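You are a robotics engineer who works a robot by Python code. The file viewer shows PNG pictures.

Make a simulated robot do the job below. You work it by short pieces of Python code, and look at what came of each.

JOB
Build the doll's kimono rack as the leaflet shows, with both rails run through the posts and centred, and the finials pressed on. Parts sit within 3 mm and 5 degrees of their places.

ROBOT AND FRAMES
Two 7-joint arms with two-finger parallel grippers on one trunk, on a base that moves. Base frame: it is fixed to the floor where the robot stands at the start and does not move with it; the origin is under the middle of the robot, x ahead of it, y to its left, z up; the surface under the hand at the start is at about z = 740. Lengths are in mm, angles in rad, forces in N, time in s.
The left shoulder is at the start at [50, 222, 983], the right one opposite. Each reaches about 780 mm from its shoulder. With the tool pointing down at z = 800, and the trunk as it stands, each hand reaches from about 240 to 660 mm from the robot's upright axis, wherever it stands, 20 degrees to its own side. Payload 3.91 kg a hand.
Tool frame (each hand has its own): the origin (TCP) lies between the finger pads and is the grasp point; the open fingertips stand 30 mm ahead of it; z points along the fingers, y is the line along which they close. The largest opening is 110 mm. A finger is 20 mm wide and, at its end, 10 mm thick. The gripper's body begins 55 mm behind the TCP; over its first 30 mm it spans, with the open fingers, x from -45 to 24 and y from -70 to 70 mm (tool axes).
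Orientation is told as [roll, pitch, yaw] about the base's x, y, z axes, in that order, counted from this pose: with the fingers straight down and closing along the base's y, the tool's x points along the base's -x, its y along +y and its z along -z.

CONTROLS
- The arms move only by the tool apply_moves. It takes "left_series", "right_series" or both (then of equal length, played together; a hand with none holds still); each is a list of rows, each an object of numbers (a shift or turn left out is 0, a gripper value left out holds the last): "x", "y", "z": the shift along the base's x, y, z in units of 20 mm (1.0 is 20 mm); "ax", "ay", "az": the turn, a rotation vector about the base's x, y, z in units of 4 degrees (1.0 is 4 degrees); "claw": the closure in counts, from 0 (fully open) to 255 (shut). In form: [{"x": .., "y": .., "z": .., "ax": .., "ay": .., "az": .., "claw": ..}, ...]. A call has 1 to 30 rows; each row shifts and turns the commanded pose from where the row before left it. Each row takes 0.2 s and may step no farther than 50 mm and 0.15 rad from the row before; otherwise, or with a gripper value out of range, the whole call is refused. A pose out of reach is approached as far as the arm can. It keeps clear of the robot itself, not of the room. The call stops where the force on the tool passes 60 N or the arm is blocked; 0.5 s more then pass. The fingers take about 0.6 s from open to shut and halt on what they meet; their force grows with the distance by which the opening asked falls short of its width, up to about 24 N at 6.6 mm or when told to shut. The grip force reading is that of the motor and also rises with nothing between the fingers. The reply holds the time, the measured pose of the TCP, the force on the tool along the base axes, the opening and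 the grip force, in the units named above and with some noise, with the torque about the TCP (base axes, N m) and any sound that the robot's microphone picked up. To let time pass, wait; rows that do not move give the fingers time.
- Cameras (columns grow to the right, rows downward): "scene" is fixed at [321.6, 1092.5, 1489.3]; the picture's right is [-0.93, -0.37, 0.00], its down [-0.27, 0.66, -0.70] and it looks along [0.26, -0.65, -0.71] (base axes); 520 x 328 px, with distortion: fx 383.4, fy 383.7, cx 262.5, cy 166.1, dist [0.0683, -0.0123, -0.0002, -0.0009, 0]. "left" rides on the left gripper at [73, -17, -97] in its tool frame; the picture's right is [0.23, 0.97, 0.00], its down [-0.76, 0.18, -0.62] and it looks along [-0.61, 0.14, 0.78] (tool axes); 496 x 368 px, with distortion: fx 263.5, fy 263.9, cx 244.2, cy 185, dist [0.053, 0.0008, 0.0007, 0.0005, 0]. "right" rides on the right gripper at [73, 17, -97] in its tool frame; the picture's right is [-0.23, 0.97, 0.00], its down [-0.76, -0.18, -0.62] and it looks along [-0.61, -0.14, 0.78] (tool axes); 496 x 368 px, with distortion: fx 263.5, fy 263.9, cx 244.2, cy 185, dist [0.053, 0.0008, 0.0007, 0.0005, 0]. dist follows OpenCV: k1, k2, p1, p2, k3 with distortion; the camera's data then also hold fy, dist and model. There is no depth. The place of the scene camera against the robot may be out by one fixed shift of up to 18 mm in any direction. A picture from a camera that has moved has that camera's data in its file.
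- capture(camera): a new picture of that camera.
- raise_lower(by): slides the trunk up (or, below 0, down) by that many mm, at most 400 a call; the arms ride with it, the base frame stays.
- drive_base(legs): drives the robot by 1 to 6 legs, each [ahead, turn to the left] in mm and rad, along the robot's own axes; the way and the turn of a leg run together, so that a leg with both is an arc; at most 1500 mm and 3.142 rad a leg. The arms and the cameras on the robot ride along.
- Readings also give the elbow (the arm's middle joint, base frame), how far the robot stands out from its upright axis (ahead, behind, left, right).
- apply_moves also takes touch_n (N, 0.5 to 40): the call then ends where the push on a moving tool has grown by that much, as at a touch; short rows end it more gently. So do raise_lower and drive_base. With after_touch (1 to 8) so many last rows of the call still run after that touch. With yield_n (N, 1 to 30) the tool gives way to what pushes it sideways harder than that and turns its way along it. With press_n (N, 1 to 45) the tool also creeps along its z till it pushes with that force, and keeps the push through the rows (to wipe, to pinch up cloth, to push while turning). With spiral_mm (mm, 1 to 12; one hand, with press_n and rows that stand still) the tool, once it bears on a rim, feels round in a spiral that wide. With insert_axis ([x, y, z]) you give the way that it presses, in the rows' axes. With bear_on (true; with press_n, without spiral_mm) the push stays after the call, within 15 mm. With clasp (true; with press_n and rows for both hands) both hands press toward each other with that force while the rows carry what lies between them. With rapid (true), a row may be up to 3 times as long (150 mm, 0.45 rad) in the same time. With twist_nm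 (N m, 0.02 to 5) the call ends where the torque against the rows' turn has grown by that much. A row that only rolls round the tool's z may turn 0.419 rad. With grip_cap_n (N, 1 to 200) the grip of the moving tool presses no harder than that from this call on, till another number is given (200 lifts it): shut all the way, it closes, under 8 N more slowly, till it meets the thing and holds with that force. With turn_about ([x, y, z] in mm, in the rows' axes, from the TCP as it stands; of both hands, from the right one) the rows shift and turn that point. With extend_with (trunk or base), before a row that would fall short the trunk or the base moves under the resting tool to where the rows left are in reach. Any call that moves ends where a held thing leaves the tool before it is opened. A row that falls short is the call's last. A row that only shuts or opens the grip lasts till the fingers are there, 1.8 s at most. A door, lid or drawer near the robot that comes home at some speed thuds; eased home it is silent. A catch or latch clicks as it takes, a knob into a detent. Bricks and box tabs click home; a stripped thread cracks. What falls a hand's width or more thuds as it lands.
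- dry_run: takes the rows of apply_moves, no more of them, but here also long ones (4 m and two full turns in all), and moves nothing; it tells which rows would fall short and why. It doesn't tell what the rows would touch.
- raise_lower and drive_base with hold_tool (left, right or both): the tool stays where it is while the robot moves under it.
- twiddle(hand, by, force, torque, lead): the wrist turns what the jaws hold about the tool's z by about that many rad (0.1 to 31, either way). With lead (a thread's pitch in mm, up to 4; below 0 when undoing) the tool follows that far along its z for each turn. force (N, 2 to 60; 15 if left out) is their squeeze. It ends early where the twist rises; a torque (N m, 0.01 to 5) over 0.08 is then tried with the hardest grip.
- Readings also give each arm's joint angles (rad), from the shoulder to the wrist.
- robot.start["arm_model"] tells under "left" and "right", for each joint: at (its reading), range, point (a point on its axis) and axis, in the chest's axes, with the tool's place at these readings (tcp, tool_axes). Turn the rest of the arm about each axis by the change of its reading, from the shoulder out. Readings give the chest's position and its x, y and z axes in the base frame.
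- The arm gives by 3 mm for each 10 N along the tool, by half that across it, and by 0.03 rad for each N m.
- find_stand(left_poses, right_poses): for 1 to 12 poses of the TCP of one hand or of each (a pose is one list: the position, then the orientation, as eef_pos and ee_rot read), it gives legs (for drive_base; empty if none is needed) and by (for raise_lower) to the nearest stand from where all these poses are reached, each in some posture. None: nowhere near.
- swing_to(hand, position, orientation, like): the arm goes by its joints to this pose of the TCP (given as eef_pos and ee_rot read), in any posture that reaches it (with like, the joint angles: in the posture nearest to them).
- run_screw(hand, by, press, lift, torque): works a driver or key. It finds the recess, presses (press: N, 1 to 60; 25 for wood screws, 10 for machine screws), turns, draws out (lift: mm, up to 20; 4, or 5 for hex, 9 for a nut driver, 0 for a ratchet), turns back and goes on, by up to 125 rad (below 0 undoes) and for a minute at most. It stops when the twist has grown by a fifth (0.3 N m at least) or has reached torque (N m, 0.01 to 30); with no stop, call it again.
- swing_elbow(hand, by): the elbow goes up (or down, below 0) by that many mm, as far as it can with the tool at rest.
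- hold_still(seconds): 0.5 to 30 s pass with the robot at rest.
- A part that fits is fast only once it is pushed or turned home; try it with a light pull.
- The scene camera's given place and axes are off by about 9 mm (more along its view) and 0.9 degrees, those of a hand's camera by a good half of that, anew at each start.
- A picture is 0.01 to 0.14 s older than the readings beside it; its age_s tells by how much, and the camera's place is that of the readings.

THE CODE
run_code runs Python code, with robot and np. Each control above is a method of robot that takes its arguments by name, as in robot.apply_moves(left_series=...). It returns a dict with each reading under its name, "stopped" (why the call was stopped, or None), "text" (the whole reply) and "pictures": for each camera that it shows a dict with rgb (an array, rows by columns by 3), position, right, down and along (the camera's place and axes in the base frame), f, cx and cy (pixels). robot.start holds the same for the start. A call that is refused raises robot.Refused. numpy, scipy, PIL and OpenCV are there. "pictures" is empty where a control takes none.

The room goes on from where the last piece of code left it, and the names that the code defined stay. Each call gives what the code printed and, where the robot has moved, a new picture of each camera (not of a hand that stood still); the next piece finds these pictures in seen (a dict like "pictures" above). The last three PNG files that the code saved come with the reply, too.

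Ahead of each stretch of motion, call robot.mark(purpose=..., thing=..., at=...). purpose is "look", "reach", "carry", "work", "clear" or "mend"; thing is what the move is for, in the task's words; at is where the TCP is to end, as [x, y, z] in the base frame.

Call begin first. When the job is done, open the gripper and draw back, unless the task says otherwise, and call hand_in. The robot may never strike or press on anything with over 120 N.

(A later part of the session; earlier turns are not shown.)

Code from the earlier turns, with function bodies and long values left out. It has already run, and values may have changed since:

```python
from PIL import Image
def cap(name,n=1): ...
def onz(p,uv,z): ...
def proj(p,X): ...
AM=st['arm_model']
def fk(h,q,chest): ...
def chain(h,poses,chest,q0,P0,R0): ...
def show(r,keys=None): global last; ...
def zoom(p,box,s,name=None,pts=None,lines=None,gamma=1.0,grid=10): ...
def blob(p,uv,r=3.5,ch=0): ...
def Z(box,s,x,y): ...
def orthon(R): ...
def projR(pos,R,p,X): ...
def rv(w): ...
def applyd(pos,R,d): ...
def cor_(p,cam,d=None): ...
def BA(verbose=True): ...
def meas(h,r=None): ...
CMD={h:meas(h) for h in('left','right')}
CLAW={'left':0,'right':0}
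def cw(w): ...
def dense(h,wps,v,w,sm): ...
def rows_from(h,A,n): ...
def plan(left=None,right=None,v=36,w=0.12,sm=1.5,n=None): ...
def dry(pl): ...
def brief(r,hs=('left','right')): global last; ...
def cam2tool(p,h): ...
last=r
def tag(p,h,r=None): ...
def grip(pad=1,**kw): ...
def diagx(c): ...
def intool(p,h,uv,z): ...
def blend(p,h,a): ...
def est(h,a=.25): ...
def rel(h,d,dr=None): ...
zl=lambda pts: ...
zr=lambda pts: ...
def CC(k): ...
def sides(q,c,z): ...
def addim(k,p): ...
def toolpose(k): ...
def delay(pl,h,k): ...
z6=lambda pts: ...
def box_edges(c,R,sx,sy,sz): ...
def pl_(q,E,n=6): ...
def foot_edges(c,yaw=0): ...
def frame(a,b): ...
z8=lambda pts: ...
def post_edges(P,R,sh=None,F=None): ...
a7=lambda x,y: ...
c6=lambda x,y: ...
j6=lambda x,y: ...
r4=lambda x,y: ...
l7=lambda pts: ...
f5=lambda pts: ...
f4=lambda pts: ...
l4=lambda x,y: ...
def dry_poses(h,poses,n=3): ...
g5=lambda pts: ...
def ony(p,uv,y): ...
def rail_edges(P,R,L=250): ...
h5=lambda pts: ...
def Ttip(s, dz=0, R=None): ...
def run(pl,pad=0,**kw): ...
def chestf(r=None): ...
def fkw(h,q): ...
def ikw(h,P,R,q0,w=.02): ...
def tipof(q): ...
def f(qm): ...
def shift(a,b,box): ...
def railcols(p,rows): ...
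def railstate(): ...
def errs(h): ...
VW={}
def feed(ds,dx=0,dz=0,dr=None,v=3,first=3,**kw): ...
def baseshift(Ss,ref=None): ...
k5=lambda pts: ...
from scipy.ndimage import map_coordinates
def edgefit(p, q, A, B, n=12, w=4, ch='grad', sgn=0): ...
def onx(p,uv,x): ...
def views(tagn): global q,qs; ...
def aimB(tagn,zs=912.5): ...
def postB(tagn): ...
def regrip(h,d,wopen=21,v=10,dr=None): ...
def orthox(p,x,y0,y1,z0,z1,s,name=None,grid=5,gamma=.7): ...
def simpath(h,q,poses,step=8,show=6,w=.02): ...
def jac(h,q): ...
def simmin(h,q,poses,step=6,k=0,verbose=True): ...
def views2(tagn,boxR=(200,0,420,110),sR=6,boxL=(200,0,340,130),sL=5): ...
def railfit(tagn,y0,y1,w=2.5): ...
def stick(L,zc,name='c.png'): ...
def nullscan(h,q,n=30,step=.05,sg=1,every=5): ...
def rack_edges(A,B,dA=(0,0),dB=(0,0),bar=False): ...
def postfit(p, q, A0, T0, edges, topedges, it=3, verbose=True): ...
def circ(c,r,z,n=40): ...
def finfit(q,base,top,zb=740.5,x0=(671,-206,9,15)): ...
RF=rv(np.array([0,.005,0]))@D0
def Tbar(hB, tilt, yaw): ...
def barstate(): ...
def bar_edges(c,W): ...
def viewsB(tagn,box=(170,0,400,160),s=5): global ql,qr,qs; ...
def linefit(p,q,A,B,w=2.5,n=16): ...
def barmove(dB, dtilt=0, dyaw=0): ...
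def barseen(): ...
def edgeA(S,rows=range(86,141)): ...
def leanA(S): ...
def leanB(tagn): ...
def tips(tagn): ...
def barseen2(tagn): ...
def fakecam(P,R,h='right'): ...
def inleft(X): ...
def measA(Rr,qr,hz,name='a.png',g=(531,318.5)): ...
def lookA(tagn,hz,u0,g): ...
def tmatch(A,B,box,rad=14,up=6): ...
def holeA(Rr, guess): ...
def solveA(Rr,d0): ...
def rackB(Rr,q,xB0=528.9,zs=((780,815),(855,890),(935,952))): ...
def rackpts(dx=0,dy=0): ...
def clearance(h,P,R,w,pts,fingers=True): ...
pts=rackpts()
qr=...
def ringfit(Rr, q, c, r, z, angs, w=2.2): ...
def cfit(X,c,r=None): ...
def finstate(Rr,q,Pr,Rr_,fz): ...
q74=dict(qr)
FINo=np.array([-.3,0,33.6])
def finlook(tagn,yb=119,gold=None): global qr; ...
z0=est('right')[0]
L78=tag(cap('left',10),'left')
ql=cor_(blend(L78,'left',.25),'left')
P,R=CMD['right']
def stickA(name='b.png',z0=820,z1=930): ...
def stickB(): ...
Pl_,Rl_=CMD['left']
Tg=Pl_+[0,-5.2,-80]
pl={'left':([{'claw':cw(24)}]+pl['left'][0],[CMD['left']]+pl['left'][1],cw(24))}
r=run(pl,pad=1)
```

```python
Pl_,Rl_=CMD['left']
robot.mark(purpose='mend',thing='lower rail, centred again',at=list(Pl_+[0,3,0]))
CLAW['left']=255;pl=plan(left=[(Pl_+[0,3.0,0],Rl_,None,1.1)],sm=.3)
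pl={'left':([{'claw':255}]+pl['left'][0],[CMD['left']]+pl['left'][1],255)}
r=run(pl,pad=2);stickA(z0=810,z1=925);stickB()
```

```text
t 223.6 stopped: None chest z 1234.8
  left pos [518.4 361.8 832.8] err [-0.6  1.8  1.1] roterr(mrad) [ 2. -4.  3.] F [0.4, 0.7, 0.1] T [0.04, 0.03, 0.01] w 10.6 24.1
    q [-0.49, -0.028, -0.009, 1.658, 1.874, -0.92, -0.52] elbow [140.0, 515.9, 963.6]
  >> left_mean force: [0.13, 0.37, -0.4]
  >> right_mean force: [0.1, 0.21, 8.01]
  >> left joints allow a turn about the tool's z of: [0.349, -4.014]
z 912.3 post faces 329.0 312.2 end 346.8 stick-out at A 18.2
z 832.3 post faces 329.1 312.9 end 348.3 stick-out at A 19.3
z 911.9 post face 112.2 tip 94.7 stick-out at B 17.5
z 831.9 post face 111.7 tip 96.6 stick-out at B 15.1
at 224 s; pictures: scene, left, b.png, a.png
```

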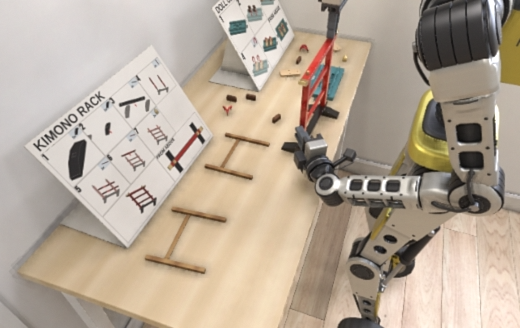

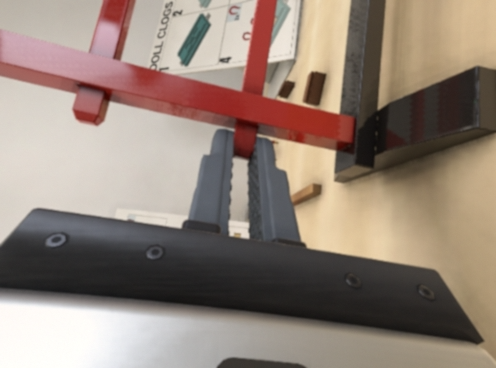

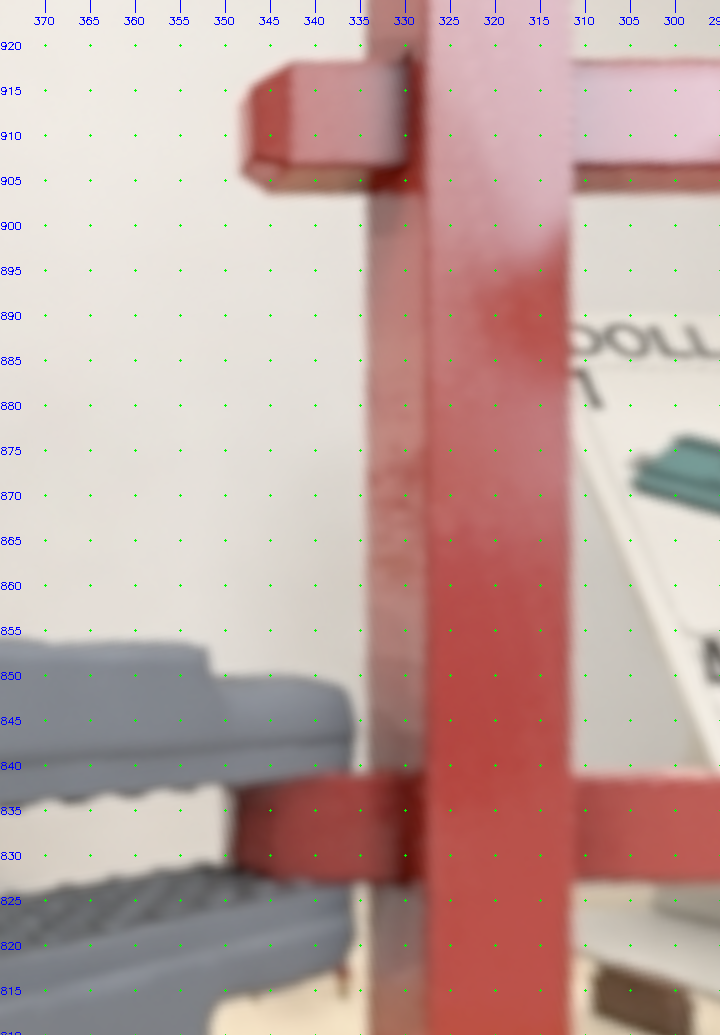

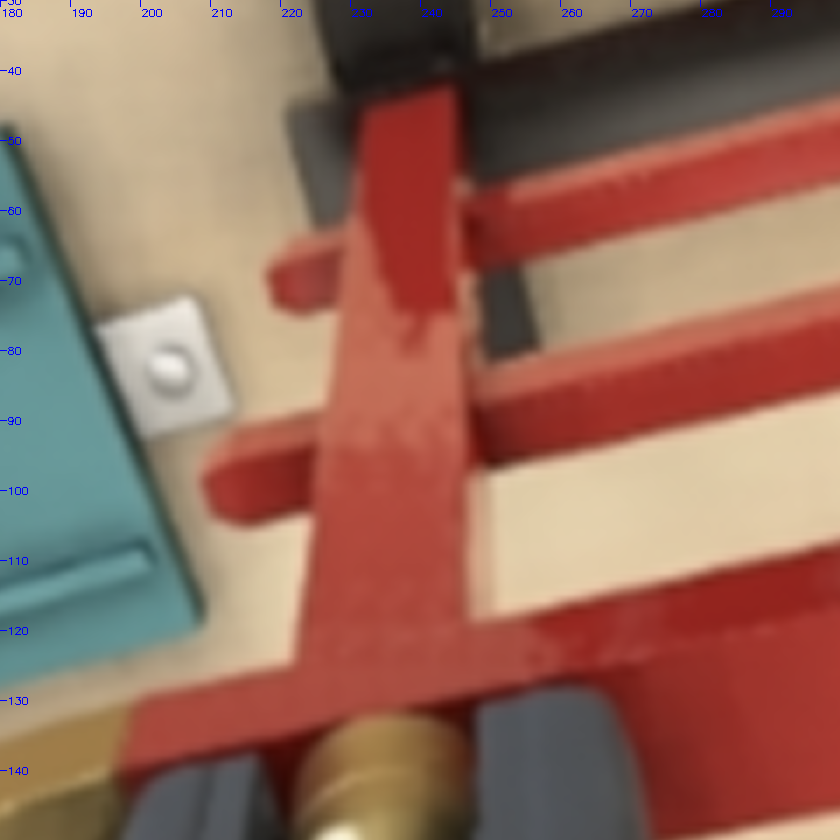

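```python
Pl_,Rl_=CMD['left'];P,R=CMD['right']
robot.mark(purpose='mend',thing='lower rail, centred again; press on the finial eased',at=list(Pl_+[0,-1,0]))
r=run(plan(left=[(Pl_+[0,-1.0,0],Rl_,None,.7)],right=[(P+[0,0,2.6],R,None,1.6)],sm=.3),pad=1);stickB()
Pl_,Rl_=CMD['left'];P,R=CMD['right']
print(onz(qr,(16,113),752),onz(q74,(31,108),752))
CLAW['left']=cw(30);CLAW['right']=cw(32)
PF1=np.array([544,-218,838.])
pl=plan(left=[(Pl_+[0,30,0],Rl_,None,8),(np.array([490,490,910.]),Rl_,None,14)],
        right=[(P+[0,0,50],R,None,14),(np.array([535,40,1075.]),RF,None,30),(PF1+[0,12,55],RF,None,36),(PF1,RF,None,22)],sm=1.2)
pf=np.vstack([pts,[[530.7,119.5,1021]],[[530.7+dx_,119.5+dy_,1008] for dx_ in(-8,8) for dy_ in(-8,8)]])
for (Pp,Rp),(Pq,Rq) in zip(pl['left'][1],pl['right'][1]): print(Pp.round(),Pq.round(),clearance('right',Pq,Rq,32,pf))
o=simmin('right',last['right_joint angles'],pl['right'][1][3::4]+[pl['right'][1][-1],(PF1-[0,0,64],RF)])
o=simmin('left',last['left_joint angles'],[pl['left'][1][-1]])
pl={h:([{'claw':x[2]}]+x[0],[CMD[h]]+x[1],x[2]) for h,x in pl.items()}
dry(pl)
```

```text
t 224.5 stopped: None chest z 1234.7
  left pos [518.6 358.3 831.5] err [-0.4 -0.7 -0.2] roterr(mrad) [-0. -4.  4.] F [0.6, 0.2, 0.1] T [-0.01, -0.02, 0.01] w 10.6 23.9
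    q [-0.49, -0.03, -0.012, 1.656, 1.873, -0.92, -0.518] elbow [140.7, 517.6, 962.2]
  right pos [ 530.7  118.9 1030.4] err [-0.9  0.7 -0.1] roterr(mrad) [ 1. -4.  3.] F [-0.4, 0.2, -0.7] T [0.0, -0.04, -0.03] w 16.2 24.0
    q [1.648, 0.932, -1.716, 2.283, 1.553, -1.478, 1.323] elbow [440.2, -154.1, 1249.1]
  >> left joints allow a turn about the tool's z of: [0.349, -4.014]
  >> right joints allow a turn about the tool's z of: [1.571, -4.189]
z 911.9 post face 111.5 tip 94.3 stick-out at B 17.2
z 831.9 post face 111.3 tip 94.8 stick-out at B 16.4
[ 545.57 -218.06  752.  ] [ 546.02 -217.11  752.  ]
[519. 359. 832.] [ 532.  118. 1032.] [ 66. 121. 103.   4.]
[519. 362. 832.] [ 532.  118. 1041.] [ 75. 130. 111.   7.]
[519. 368. 832.] [ 532.  118. 1055.] [ 89. 144. 122.  15.]
[519. 374. 832.] [ 532.  118. 1069.] [103. 158. 134.  23.]
[519. 380. 832.] [ 532.  111. 1078.] [112. 167. 142.  28.]
[519. 387. 832.] [ 533.   85. 1078.] [112. 167. 143.  27.]
[517. 394. 836.] [ 534.   56. 1076.] [110. 165. 145.  39.]
[515. 403. 842.] [ 535.   27. 1065.] [101. 158. 141.  31.]
[513. 411. 849.] [ 537.   -2. 1044.] [ 93. 149. 129.  41.]
[510. 419. 855.] [ 538.  -30. 1023.] [ 79. 136. 125.  68.]
[508. 428. 862.] [ 539.  -58. 1002.] [ 79. 130. 129.  96.]
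[506. 436. 868.] [540. -87. 981.] [ 94. 134. 140. 125.]
[503. 444. 875.] [ 541. -116.  960.] [118. 147. 158. 154.]
[501. 453. 881.] [ 542. -144.  939.] [146. 166. 180. 182.]
[498. 461. 888.] [ 543. -173.  918.] [175. 191. 205. 211.]
[496. 469. 894.] [ 544. -198.  897.] [200. 215. 230. 238.]
[493. 478. 901.] [ 544. -210.  876.] [212. 227. 241. 253.]
[491. 486. 907.] [ 544. -214.  855.] [216. 231. 247. 262.]
[490. 490. 910.] [ 544. -218.  840.] [220. 235. 253. 270.]
[490. 490. 910.] [ 544. -218.  838.] [220. 235. 253. 271.]
  -> [ 532.  118. 1069.] [ 1.73  0.93 -1.65  2.27  1.68 -1.55  1.31] elbow [ 440. -155. 1264.] wrist [ 532.  118. 1259.] margin 0.23 q2max 0.93
  -> [ 535.   27. 1065.] [ 1.73  1.25 -1.67  2.25  1.65 -1.58  0.98] elbow [ 360. -202. 1251.] wrist [ 536.   27. 1255.] margin 0.23 q2max 1.25
  -> [540. -87. 981.] [ 1.57  1.49 -1.8   2.06  1.47 -1.37  0.56] elbow [ 291. -220. 1230.] wrist [ 541.  -87. 1171.] margin 0.26 q2max 1.49
  -> [ 544. -198.  897.] [ 1.43  1.48 -1.92  1.65  1.52 -1.09  0.16] elbow [ 290. -220. 1222.] wrist [ 545. -198. 1087.] margin 0.47 q2max 1.52
  -> [ 544. -218.  838.] [ 1.31  1.38 -1.99  1.46  1.59 -0.9   0.07] elbow [ 319. -214. 1207.] wrist [ 545. -218. 1028.] margin 0.58 q2max 1.48
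  -> [ 544. -218.  838.] [ 1.31  1.38 -1.99  1.46  1.59 -0.9   0.07] elbow [ 319. -214. 1207.] wrist [ 545. -218. 1028.] margin 0.58 q2max 1.38
  -> [ 544. -218.  774.] [ 1.15  1.22 -2.02  1.27  1.7  -0.73  0.01] elbow [ 353. -200. 1178.] wrist [ 545. -218.  964.] margin 0.54 q2max 1.36
  -> [490. 490. 910.] [-0.68  0.21  0.26  1.95  2.05 -1.04 -0.28] elbow [ 98. 592. 997.] wrist [370. 637. 910.] margin 0.38 q2max 0.21
21 rows: every row is in reach
at 225 s; pictures: scene, a.png
```

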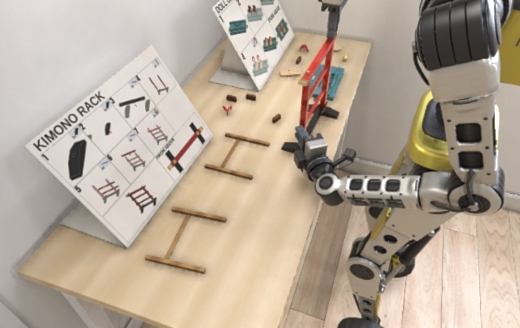

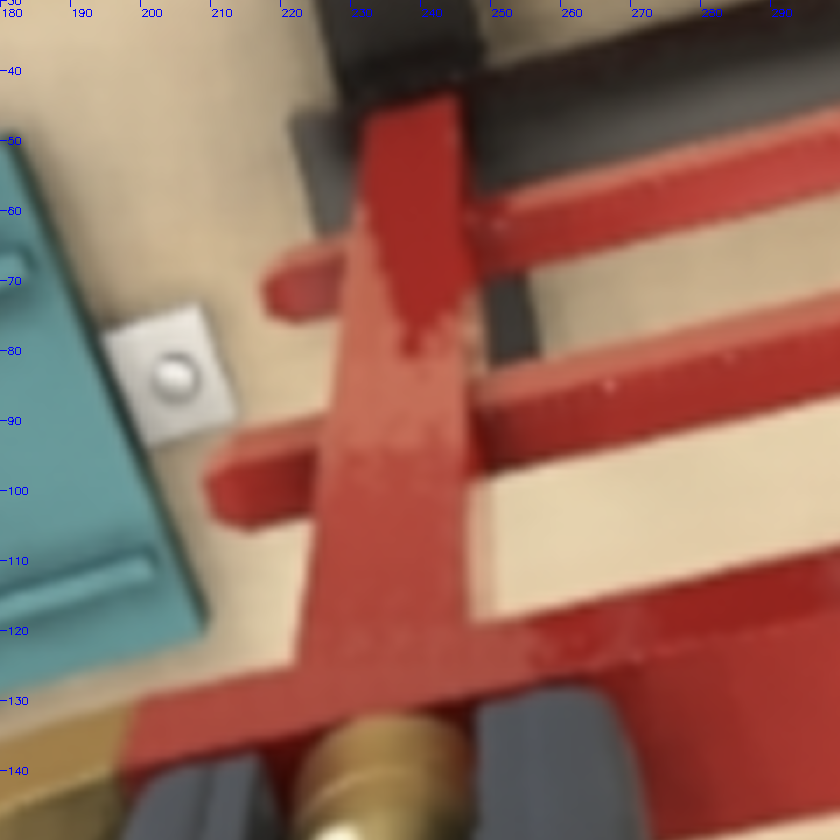

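```python
import inspect
print(dry(pl))
print(CMD, CLAW)
```

```text
21 rows: every row is in reach
True
{'left': (array([519. , 359. , 831.7]), array([[-0.77, -0.  ,  0.63],
       [-0.63, -0.  , -0.77],
       [ 0.  , -1.  ,  0.  ]])), 'right': (array([ 531.6,  118.2, 1030.5]), array([[-1.,  0., -0.],
       [ 0.,  1.,  0.],
       [ 0.,  0., -1.]]))} {'left': 185.0, 'right': 181.0}
at 225 s; pictures: scene
```

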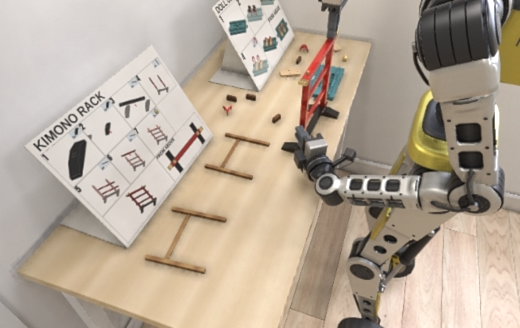

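```python
for h in pl:
    print(h)
    P=CMD[h][0].copy()
    for r_ in pl[h][0]:
        P=P+20*np.array([r_.get(k,0) for k in 'xyz'])
        print(np.round(P,1),{k:round(v,2) for k,v in r_.items() if k in('ax','ay','az','claw')})
```

```text
left
[519.  359.  831.7] {'claw': np.float64(185.0)}
[519.  359.3 831.7] {'ax': -0.0, 'ay': -0.0, 'az': -0.0}
[519.  362.2 831.7] {'ax': 0.0, 'ay': 0.0, 'az': 0.0}
[519.  368.  831.7] {'ax': 0.0, 'ay': 0.0, 'az': 0.0}
[519.  374.2 831.7] {'ax': 0.0, 'ay': 0.0, 'az': 0.0}
[519.  380.4 831.7] {'ax': 0.0, 'ay': 0.0, 'az': 0.0}
[518.8 386.8 832.2] {'ax': 0.0, 'ay': 0.0, 'az': 0.0}
[517.4 394.2 835.9] {'ax': 0.0, 'ay': 0.0, 'az': 0.0}
[515.1 402.5 842.2] {'ax': 0.0, 'ay': 0.0, 'az': 0.0}
[512.7 410.9 848.7] {'ax': 0.0, 'ay': 0.0, 'az': 0.0}
[510.3 419.2 855.1] {'ax': 0.0, 'ay': 0.0, 'az': 0.0}
[507.9 427.6 861.6] {'ax': 0.0, 'ay': 0.0, 'az': 0.0}
[505.5 436.  868.1] {'ax': 0.0, 'ay': 0.0, 'az': 0.0}
[503.1 444.4 874.6] {'ax': 0.0, 'ay': 0.0, 'az': 0.0}
[500.7 452.7 881.1] {'ax': 0.0, 'ay': 0.0, 'az': 0.0}
[498.3 461.1 887.6] {'ax': 0.0, 'ay': 0.0, 'az': 0.0}
[495.9 469.5 894.1] {'ax': 0.0, 'ay': 0.0, 'az': 0.0}
[493.5 477.8 900.6] {'ax': 0.0, 'ay': 0.0, 'az': 0.0}
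[491.2 485.7 906.6] {'ax': 0.0, 'ay': 0.0, 'az': 0.0}
[490.1 489.6 909.7] {'ax': 0.0, 'ay': 0.0, 'az': 0.0}
[490. 490. 910.] {'ax': 0.0, 'ay': 0.0, 'az': 0.0}
right
[ 531.6  118.2 1030.5] {'claw': np.float64(181.0)}
[ 531.6  118.2 1031.7] {'ax': 0.0, 'ay': 0.0, 'az': 0.0}
[ 531.6  118.2 1041.4] {'ax': 0.0, 'ay': 0.0, 'az': 0.0}
[ 531.6  118.2 1055. ] {'ax': 0.0, 'ay': 0.0, 'az': 0.0}
[ 531.6  118.1 1068.6] {'ax': 0.0, 'ay': 0.0, 'az': 0.0}
[ 531.9  110.8 1078.3] {'ax': 0.0, 'ay': 0.0, 'az': 0.0}
[ 533.1   84.7 1078.1] {'ax': 0.0, 'ay': 0.0, 'az': 0.0}
[ 534.3   55.7 1075.7] {'ax': 0.0, 'ay': -0.0, 'az': 0.0}
[ 535.5   27.  1064.7] {'ax': 0.0, 'ay': -0.0, 'az': 0.0}
[ 536.5   -2.  1044. ] {'ax': 0.0, 'ay': -0.0, 'az': 0.0}
[ 537.6  -30.2 1023.1] {'ax': 0.0, 'ay': 0.0, 'az': 0.0}
[ 538.6  -58.4 1002.2] {'ax': 0.0, 'ay': 0.0, 'az': 0.0}
[539.7 -87.3 980.8] {'ax': 0.0, 'ay': 0.0, 'az': 0.0}
[ 540.7 -115.6  959.9] {'ax': 0.0, 'ay': 0.0, 'az': 0.0}
[ 541.7 -143.8  939. ] {'ax': 0.0, 'ay': 0.0, 'az': 0.0}
[ 542.8 -172.7  917.6] {'ax': 0.0, 'ay': 0.0, 'az': 0.0}
[ 543.7 -198.4  896.7] {'ax': 0.0, 'ay': 0.0, 'az': 0.0}
[ 544.  -209.7  875.7] {'ax': 0.0, 'ay': 0.0, 'az': 0.0}
[ 544.  -214.3  854.8] {'ax': 0.0, 'ay': 0.0, 'az': 0.0}
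[ 544.  -217.6  839.9] {'ax': 0.0, 'ay': 0.0, 'az': 0.0}
[ 544. -218.  838.] {'ax': 0.0, 'ay': 0.0, 'az': 0.0}
at 225 s; pictures: none, as the robot has not moved
```

```python
robot.mark(purpose='reach',thing='second finial; left hand lets go and draws back',at=list(map(float,PF1)))
r=run(pl,pad=1)
print(errs('right'))
Rr=tag(cap('right',12),'right');q=cor_(blend(Rr,'right',.25),'right')
u=proj(q,np.array([[545.7,-217.6,750]]))[0];print(u)
box=(int(u[0]-35),int(u[1]-35),int(u[0]+35),int(u[1]+35))
ls=[proj(q,circ(np.array([545.7,-217.6,740.5]),8.5,740.5)),proj(q,circ(np.array([545.7,-217.6,740.5]),8.5,754.5))]
Image.fromarray(np.hstack([zoom(Rr,box,9),zoom(Rr,box,9,lines=ls)])).save('a.png');print(box)
```

```text
t 229.3 stopped: None chest z 1231.4
  left pos [489.7 491.  909.9] err [-0.3  1.  -0.1] roterr(mrad) [-0. -4.  4.] F [-0.6, 0.9, 0.2] T [0.03, 0.0, 0.05] w 30.1 0.0
    q [-0.682, 0.206, 0.271, 1.965, 2.049, -1.044, -0.271] elbow [96.8, 586.7, 994.1]
  right pos [ 543.6 -218.   838.9] err [-0.4  0.   0.9] roterr(mrad) [-2. -6.  2.] F [-0.6, -0.4, -0.3] T [-0.01, -0.02, 0.03] w 32.2 0.1
    q [1.328, 1.386, -1.997, 1.477, 1.583, -0.904, 0.075] elbow [315.7, -214.5, 1208.9]
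  >> left joints allow a turn about the tool's z of: [2.094, -3.84]
  >> right joints allow a turn about the tool's z of: [2.793, -2.967]
(array([ 0.21, -0.37,  0.48]), array([-0.  , -0.01,  0.  ]))
[240.14 108.6 ]
(205, 73, 275, 143)
at 229 s; pictures: scene, right, left, a.png
```

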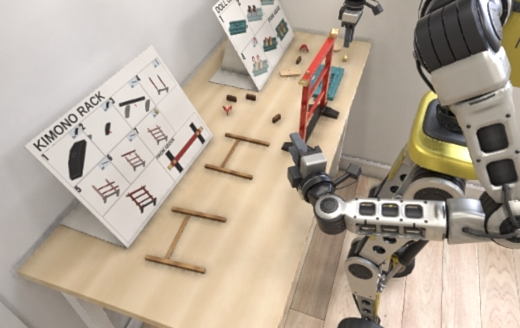

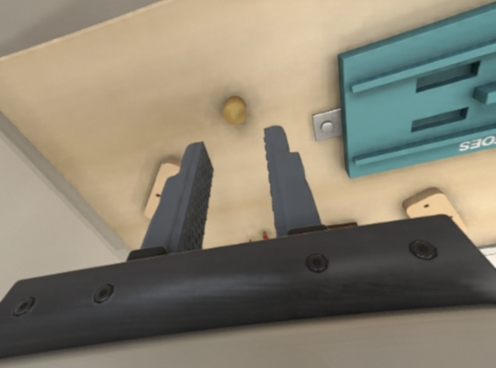

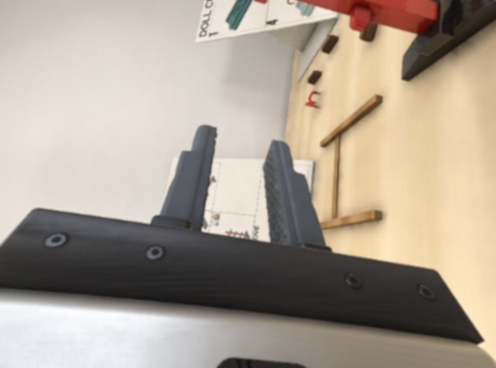

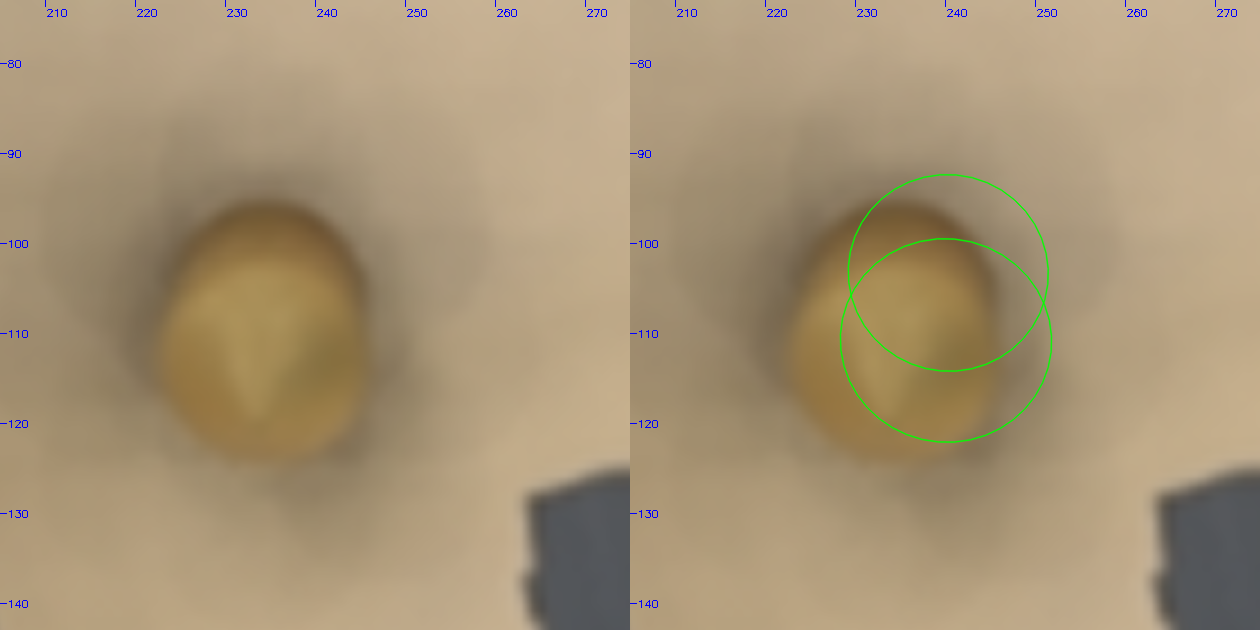

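```python
x=finfit(q,[(226,100.5),(229,97),(234.5,95.2),(240,97),(243.5,100.5)],[(222.6,113),(224.5,119.5),(229,123.5),(234,124.5),(240,123),(244.5,118),(245.8,112)],x0=(545,-218,8.5,14))
c=np.array([x[0],x[1],740.5])
X=ringfit(Rr,q,c,8.5,740.5,np.arange(120,241,12));print(cfit(X,c,8.5))
X=ringfit(Rr,q,c,8.5,754.5,np.arange(-80,81,12));print(cfit(X,c,8.5))
ls=[proj(q,circ(c,8.5,740.5)),proj(q,circ(c,8.5,754.5)),proj(q,circ(c,.3,766.5))]
Image.fromarray(np.hstack([zoom(Rr,box,9),zoom(Rr,box,9,lines=ls)])).save('a.png')
print(FINo, RF, CMD['right'])
```

```text
[ 546.9  -222.33    8.36   13.76] [-0.4 -0.   0.3  0.  -0.2  0.1  0.1  0.2 -0.  -0.1 -0.2  0.3]
(array([ 547.01, -221.56,    8.5 ]), np.float64(0.5232911110118538))
(array([ 546.88, -221.85,    8.5 ]), np.float64(0.4398422809661492))
[-0.3  0.  33.6] [[-1.  0. -0.]
 [ 0.  1.  0.]
 [ 0.  0. -1.]] (array([ 544., -218.,  838.]), array([[-1.,  0., -0.],
       [ 0.,  1.,  0.],
       [ 0.,  0., -1.]]))
at 229 s; pictures: a.png
```

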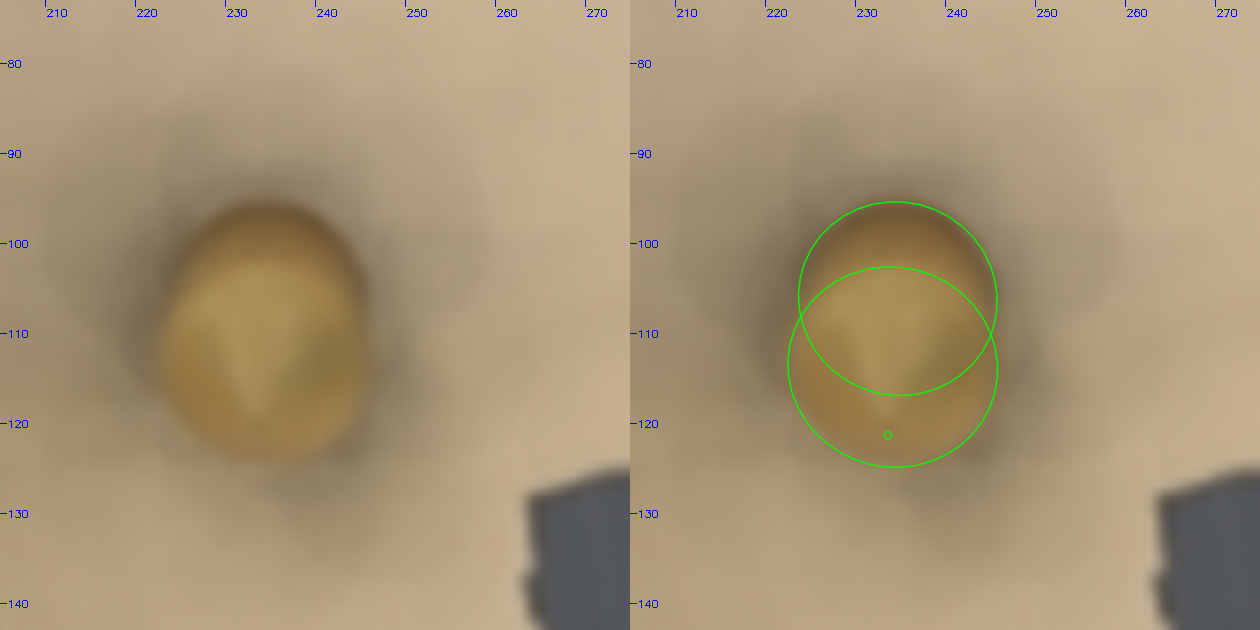

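```python
e=errs('right')[0]
G=np.array([546.9,-222.1,773.6])
robot.mark(purpose='reach',thing='second finial',at=list(map(float,G)))
Gc=G-np.array([e[0],e[1],0.2])
pl=plan(right=[(Gc+[0,0,35],RF,None,14),(Gc,RF,None,9)])
print(dry(pl))
r=run(pl,pad=1)
print(est('right')[0],errs('right'))
Rr=tag(cap('right',12),'right');q=cor_(blend(Rr,'right',.25),'right')
ls=[proj(q,circ(c,8.5,740.5)),proj(q,circ(c,8.5,754.5)),proj(q,circ(c,.3,766.5))]
box=(195,95,280,175)
Image.fromarray(np.hstack([zoom(Rr,box,8),zoom(Rr,box,8,lines=ls)])).save('a.png')
```

```text
10 rows: every row is in reach
True
t 231.6 stopped: None chest z 1231.4
  right pos [ 546.3 -222.5  772.5] err [-0.39 -0.77 -0.9 ] roterr(mrad) [-2. -6.  3.] F [-0.4, -0.5, -0.8] T [0.01, -0.01, -0.01] w 32.2 0.1
    q [1.141, 1.225, -2.0, 1.264, 1.695, -0.733, -0.005] elbow [353.1, -199.1, 1172.9]
  >> right joints allow a turn about the tool's z of: [2.967, -2.967]
[ 545.53 -222.02  772.63] (array([-1.16, -0.29, -0.77]), array([-0.  , -0.01,  0.  ]))
at 232 s; pictures: scene, right, a.png
```

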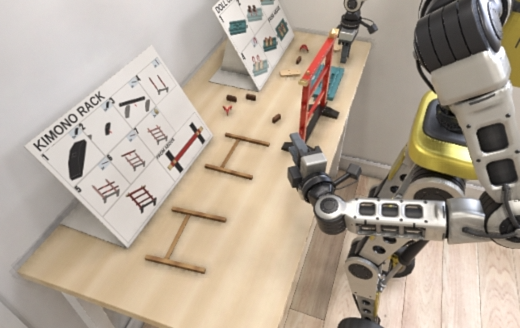

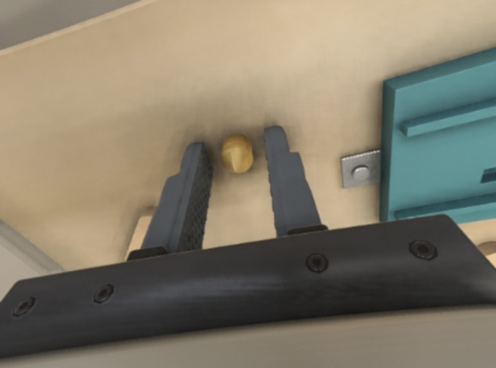

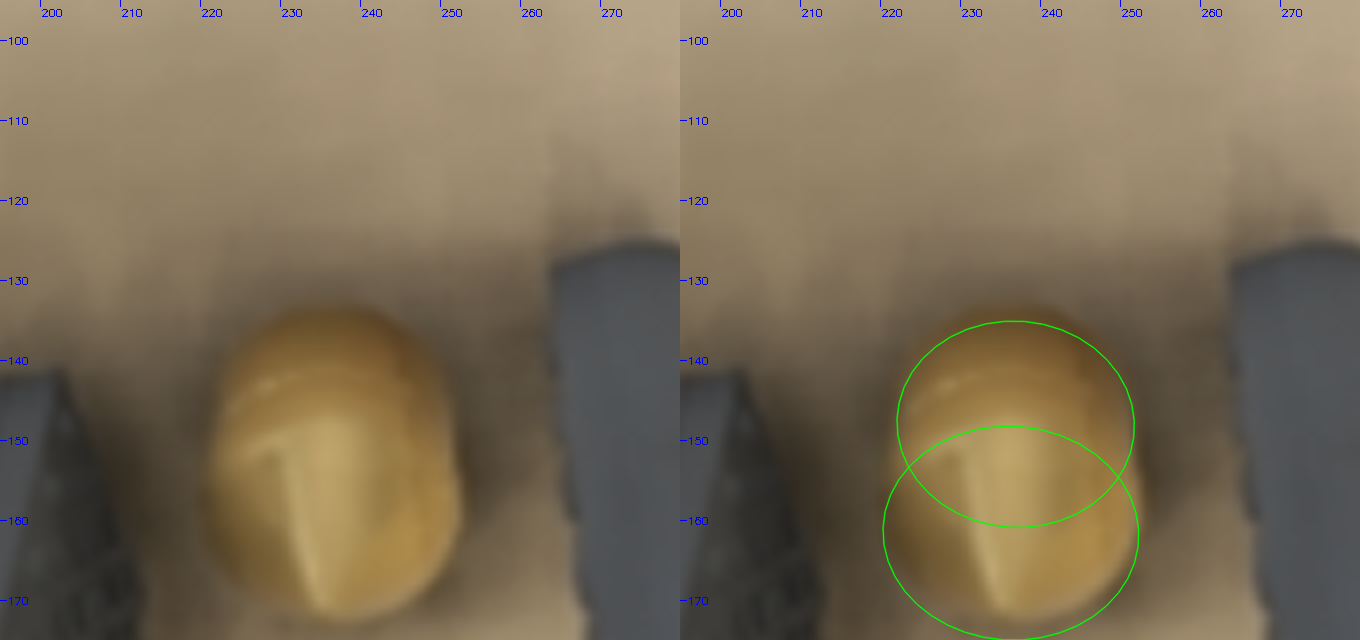

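```python
r=grip(right=255)
Pg,Rg=est('right');print(Pg)
Rr=tag(cap('right',16),'right');q=cor_(blend(Rr,'right',.25),'right')
FINo_old=FINo.copy() if hasattr(FINo,'copy') else np.array(FINo)
fb=Pg+Rg@np.array([-.3,0,Pg[2]-740.5])
ls=[proj(q,circ(fb,8.5,740.5)),proj(q,circ(fb,8.5,754.5)),proj(q,circ(fb,.3,766.5))]
Image.fromarray(np.hstack([zoom(Rr,box,8),zoom(Rr,box,8,lines=ls)])).save('a.png')
print(list(VW.keys())[-8:])
```

```text
t 232.4 stopped: None chest z 1231.4
  right pos [ 546.3 -222.5  772.4] err [-0.39 -0.77 -1.  ] roterr(mrad) [-2. -6.  3.] F [0.1, 0.3, -1.2] T [-0.01, 0.03, 0.01] w 16.1 24.3
    q [1.141, 1.225, -2.0, 1.264, 1.695, -0.733, -0.003] elbow [353.1, -199.1, 1172.9]
  >> left_mean force: [-0.11, -0.29, 0.23]
  >> right_mean force: [-0.17, 0.09, -0.17]
  >> right joints allow a turn about the tool's z of: [2.967, -2.967]
[ 545.52 -222.03  772.53]
[70, 71, 72, 73, 75, 76, 77, 78]
at 232 s; pictures: scene, right, a.png
```

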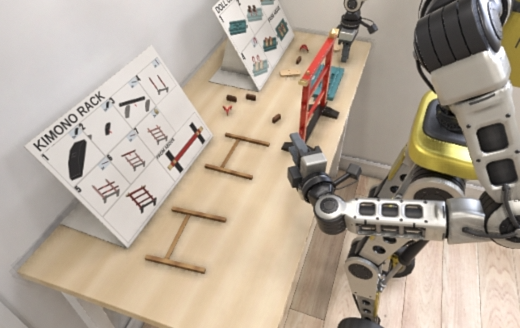

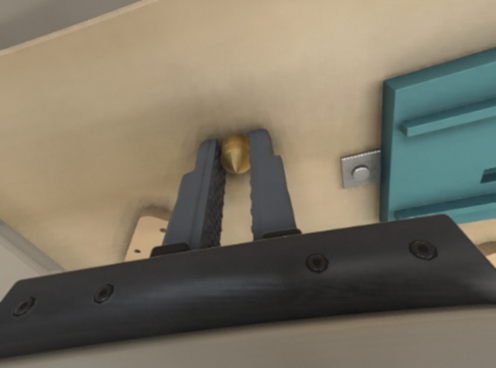

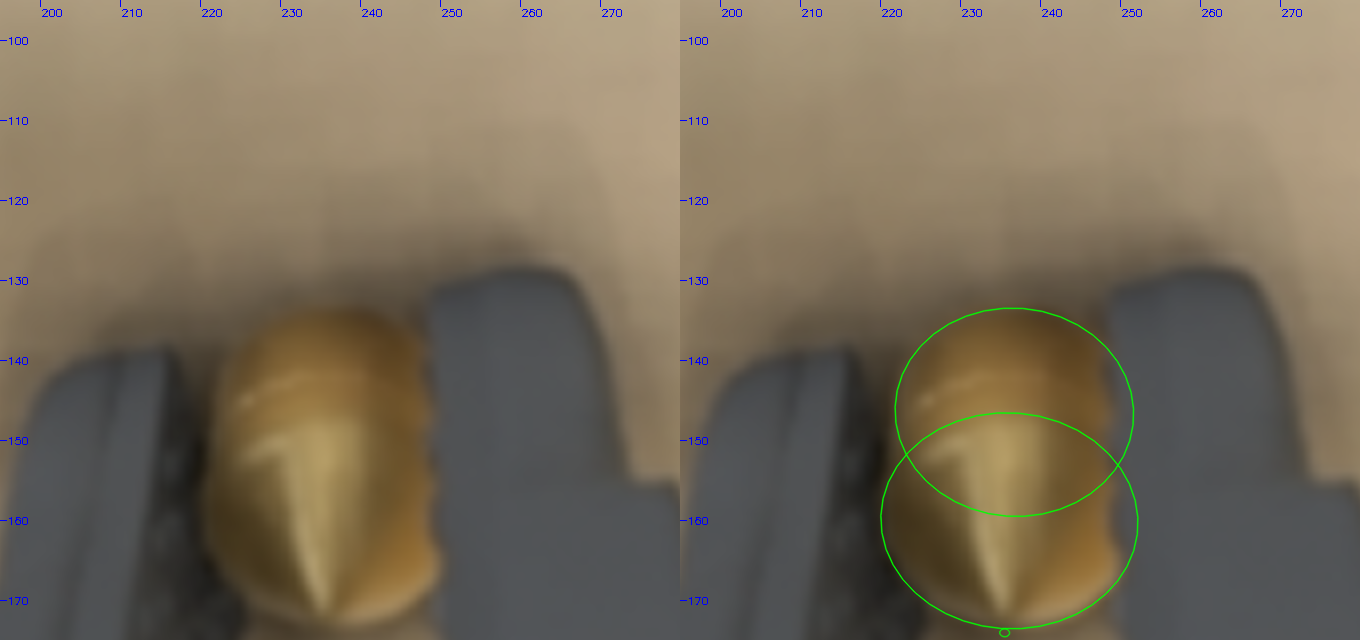

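```python
FINo=np.array([-.3,0,32.1])
PA=np.array([531.2,319.5,1041.5])
P0=CMD['right'][0]
way=[(P0+[0,0,25],RF,None,16),(np.array([543,-170,880.]),RF,None,34),(np.array([536,-5,1055.]),RF,None,38),(np.array([533,70,1084.]),RF,None,38),(np.array([531,200,1084.]),RF,None,38),(np.array([531.2,305,1078.]),RF,None,28),(PA+[0,0,16],RF,None,14),(PA,RF,None,8)]
pl=plan(right=way)
print(dry(pl))
for P,R in pl['right'][1]:
    print(np.round(P,1))
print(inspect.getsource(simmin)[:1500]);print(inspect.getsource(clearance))
```

```text
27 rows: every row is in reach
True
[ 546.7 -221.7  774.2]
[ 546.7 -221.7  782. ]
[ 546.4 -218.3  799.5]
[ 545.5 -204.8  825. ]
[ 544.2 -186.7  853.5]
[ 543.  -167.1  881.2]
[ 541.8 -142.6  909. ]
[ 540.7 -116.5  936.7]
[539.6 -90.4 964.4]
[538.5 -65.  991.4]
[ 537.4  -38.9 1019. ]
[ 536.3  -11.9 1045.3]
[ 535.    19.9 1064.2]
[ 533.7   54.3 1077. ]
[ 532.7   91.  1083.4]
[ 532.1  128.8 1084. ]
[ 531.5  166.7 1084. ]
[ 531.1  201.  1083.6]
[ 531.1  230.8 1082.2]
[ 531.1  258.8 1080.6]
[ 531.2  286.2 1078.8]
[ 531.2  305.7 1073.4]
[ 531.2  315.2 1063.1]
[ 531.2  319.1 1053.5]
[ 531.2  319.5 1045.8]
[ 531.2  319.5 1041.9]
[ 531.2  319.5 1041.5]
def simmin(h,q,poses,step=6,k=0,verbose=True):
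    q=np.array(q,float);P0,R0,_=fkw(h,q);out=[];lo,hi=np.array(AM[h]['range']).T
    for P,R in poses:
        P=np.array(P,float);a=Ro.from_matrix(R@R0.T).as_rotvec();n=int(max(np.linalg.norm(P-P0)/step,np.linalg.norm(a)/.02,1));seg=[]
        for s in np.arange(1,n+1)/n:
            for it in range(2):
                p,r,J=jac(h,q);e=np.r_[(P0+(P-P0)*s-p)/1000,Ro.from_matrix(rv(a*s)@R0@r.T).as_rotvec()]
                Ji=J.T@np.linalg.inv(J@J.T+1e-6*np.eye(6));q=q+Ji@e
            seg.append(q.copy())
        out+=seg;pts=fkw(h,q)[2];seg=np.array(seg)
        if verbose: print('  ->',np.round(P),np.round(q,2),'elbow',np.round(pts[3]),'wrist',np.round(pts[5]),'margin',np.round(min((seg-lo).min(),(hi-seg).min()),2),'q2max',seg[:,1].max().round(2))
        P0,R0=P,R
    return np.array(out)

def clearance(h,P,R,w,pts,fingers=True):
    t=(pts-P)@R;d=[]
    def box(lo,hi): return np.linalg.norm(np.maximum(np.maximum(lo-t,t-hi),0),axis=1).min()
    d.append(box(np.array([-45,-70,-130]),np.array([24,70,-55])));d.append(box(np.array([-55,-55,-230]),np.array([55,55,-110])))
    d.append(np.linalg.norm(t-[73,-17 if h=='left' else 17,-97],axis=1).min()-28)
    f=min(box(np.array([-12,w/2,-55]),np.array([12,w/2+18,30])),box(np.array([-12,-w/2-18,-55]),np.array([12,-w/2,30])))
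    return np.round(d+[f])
at 232 s; pictures: scene
```

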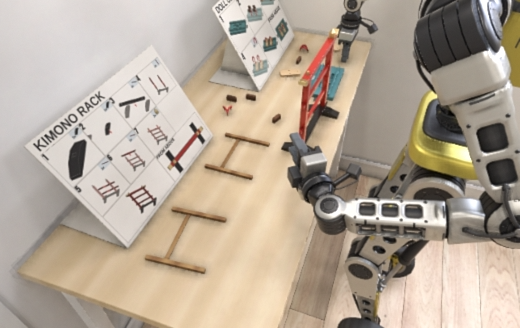

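```python
q0=[1.141, 1.225, -2.0, 1.264, 1.695, -0.733, -0.003]
Q=simmin('right',q0,[(w[0],w[1]) for w in way])
fpts=np.vstack([pts,[[530.7,119.7,z] for z in(1000,1010,1021)],[[530,y,z] for y in np.arange(72,367,10.) for z in(982,994)]])
for P,R in pl['right'][1][::2]: print(np.round(P),clearance('right',P,R,16,fpts))
print(AM['right']['range'])
```

```text
-> [ 547. -222.  798.] [ 1.21  1.29 -1.99  1.34  1.66 -0.8   0.02] elbow [ 340. -205. 1188.] wrist [ 548. -222.  988.] margin 0.57 q2max 1.29
  -> [ 543. -170.  880.] [ 1.4   1.46 -1.93  1.72  1.47 -1.05  0.27] elbow [ 299. -217. 1215.] wrist [ 544. -170. 1070.] margin 0.57 q2max 1.46
  -> [ 536.   -5. 1055.] [ 1.71  1.35 -1.67  2.23  1.62 -1.58  0.86] elbow [ 334. -210. 1241.] wrist [ 537.   -5. 1245.] margin 0.28 q2max 1.5
  -> [ 533.   70. 1084.] [ 1.77  1.11 -1.62  2.27  1.72 -1.61  1.14] elbow [ 397. -184. 1260.] wrist [ 534.   70. 1274.] margin 0.24 q2max 1.33
  -> [ 531.  200. 1084.] [ 1.76  0.63 -1.61  2.18  1.74 -1.54  1.53] elbow [ 499.  -87. 1278.] wrist [ 532.  200. 1274.] margin 0.24 q2max 1.09
  -> [ 531.  305. 1078.] [ 1.75  0.25 -1.61  1.96  1.73 -1.51  1.68] elbow [ 543.   17. 1282.] wrist [ 532.  305. 1268.] margin 0.34 q2max 0.61
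  -> [ 531.  320. 1058.] [ 1.71  0.2  -1.65  1.92  1.69 -1.48  1.69] elbow [ 547.   32. 1271.] wrist [ 532.  319. 1247.] margin 0.5 q2max 0.24
  -> [ 531.  320. 1042.] [ 1.68  0.2  -1.67  1.92  1.65 -1.46  1.7 ] elbow [ 548.   33. 1263.] wrist [ 532.  319. 1231.] margin 0.54 q2max 0.2
[ 547. -222.  774.] [237. 239. 274. 288.]
[ 546. -218.  800.] [226. 235. 262. 284.]
[ 544. -187.  854.] [189. 204. 221. 244.]
[ 542. -143.  909.] [145. 160. 176. 189.]
[540. -90. 964.] [ 93. 127. 137. 136.]
[ 537.  -39. 1019.] [ 79. 135. 127.  85.]
[ 535.   20. 1064.] [103. 160. 142.  38.]
[ 533.   91. 1083.] [117. 172. 147.  33.]
[ 532.  167. 1084.] [118. 173. 159.  39.]
[ 531.  231. 1082.] [123. 180. 168.  58.]
[ 531.  286. 1079.] [128. 183. 159.  45.]
[ 531.  315. 1063.] [112. 167. 141.  29.]
[ 531.  320. 1046.] [ 95. 150. 124.  14.]
[ 531.  320. 1042.] [ 90. 145. 120.  11.]
[[-1.15192, 2.96706], [-0.40143, 2.56563], [-2.56563, 2.56563], [0.03491, 2.51327], [-2.86234, 2.86234], [-2.00713, 2.00713], [-3.00197, 3.00197]]
at 232 s; pictures: none, as the robot has not moved
```

```python
PA=np.array([531.2,319.5,1046.])
way=way[:-2]+[(PA+[0,0,14],RF,None,14),(PA,RF,None,9)]
pl=plan(right=way)
robot.mark(purpose='carry',thing='second finial to the near post\'s pin',at=[531.2,319.5,1026.5])
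r=run(pl,pad=1)
print(est('right')[0],errs('right'))
try: Rr=finlook(80,yb=319)
except Exception as e: print(e)
```

```text
t 238.3 stopped: None chest z 1231.0
  right pos [ 530.9  320.6 1043.1] err [-0.3  1.1 -2.9] roterr(mrad) [-2. -6.  3.] F [-0.9, 0.5, 0.8] T [0.0, -0.02, -0.01] w 16.1 24.0
    q [1.702, 0.185, -1.682, 1.915, 1.663, -1.452, 1.695] elbow [549.1, 37.5, 1268.0]
  >> right joints allow a turn about the tool's z of: [1.222, -4.712]
[ 530.69  320.21 1043.12] (array([-0.51,  0.71, -2.88]), array([-0., -0.,  0.]))
finial base [ 530.98  320.1  1011.03] bar x [530.09 530.71] post front edges y [311.48 327.48] -> offset of post from finial [-0.58 -0.62]
at 238 s; pictures: scene, right, a.png
```

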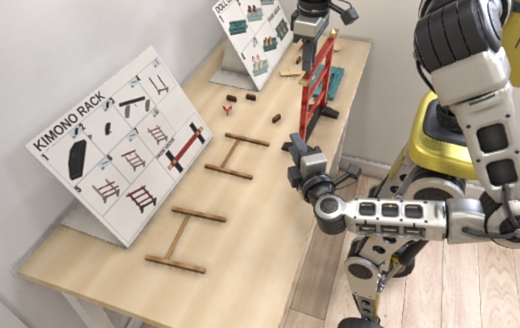

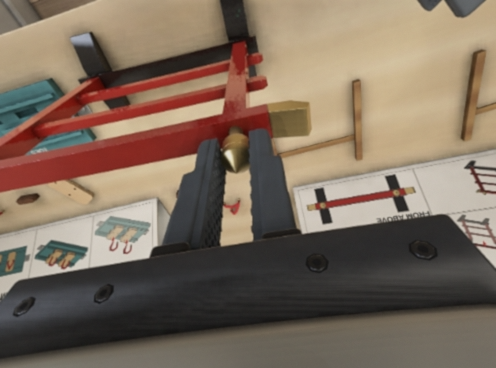

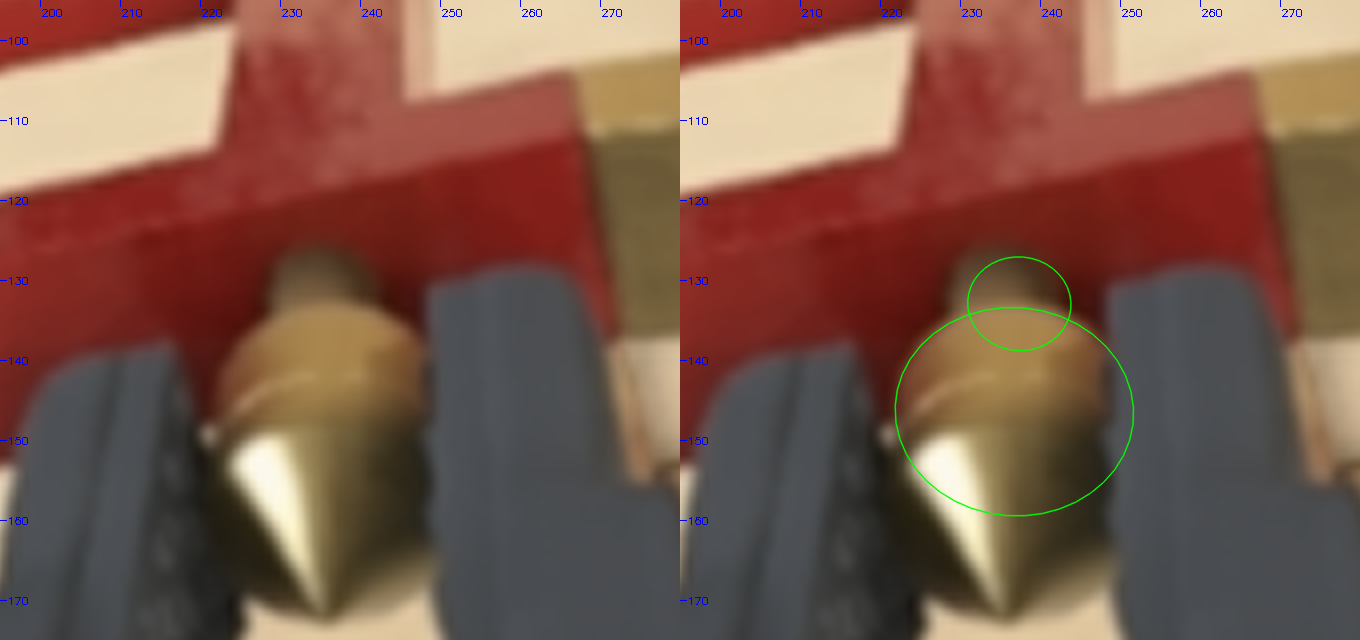

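```python
Pr,Rr_=est('right');fb=Pr+Rr_@FINo
c=np.array([530.3,319.0,994.3])
X=ringfit(Rr,qr,c,4,994.3,np.arange(105,256,10),w=1.6);print('pin',cfit(X,c,4),cfit(X,c))
X2=ringfit(Rr,qr,fb,8.5,fb[2],np.r_[np.arange(125,150,6),np.arange(215,275,6)],w=1.6);print('fin',cfit(X2,fb,8.5),fb)
cp=cfit(X,c,4)[0];cp=np.array([cp[0],cp[1],994.3])
ls=[proj(qr,circ(fb,8.5,fb[2])),proj(qr,circ(cp,4,994.3)),proj(qr,circ(cp,4,1003.8))]
bx=(215,115,260,160)
Image.fromarray(np.hstack([zoom(Rr,bx,15,gamma=.6),zoom(Rr,bx,15,lines=ls,gamma=.6)])).save('a.png')
# compare with the first finial's pictures
ims=[zoom(VW[k][1],bx,8,gamma=.6) for k in (75,76,77,78) if VW[k][1] is not None]
Image.fromarray(np.hstack(ims)).save('b.png')
```

```text
pin (array([530.29, 318.22,   4.  ]), np.float64(0.6161047445375936)) (array([528.69, 318.41,   2.9 ]), np.float64(0.320554432172911))
fin (array([530.95, 320.23,   8.5 ]), np.float64(0.6751421126083849)) [ 530.98  320.1  1011.03]
at 238 s; pictures: a.png, b.png
```

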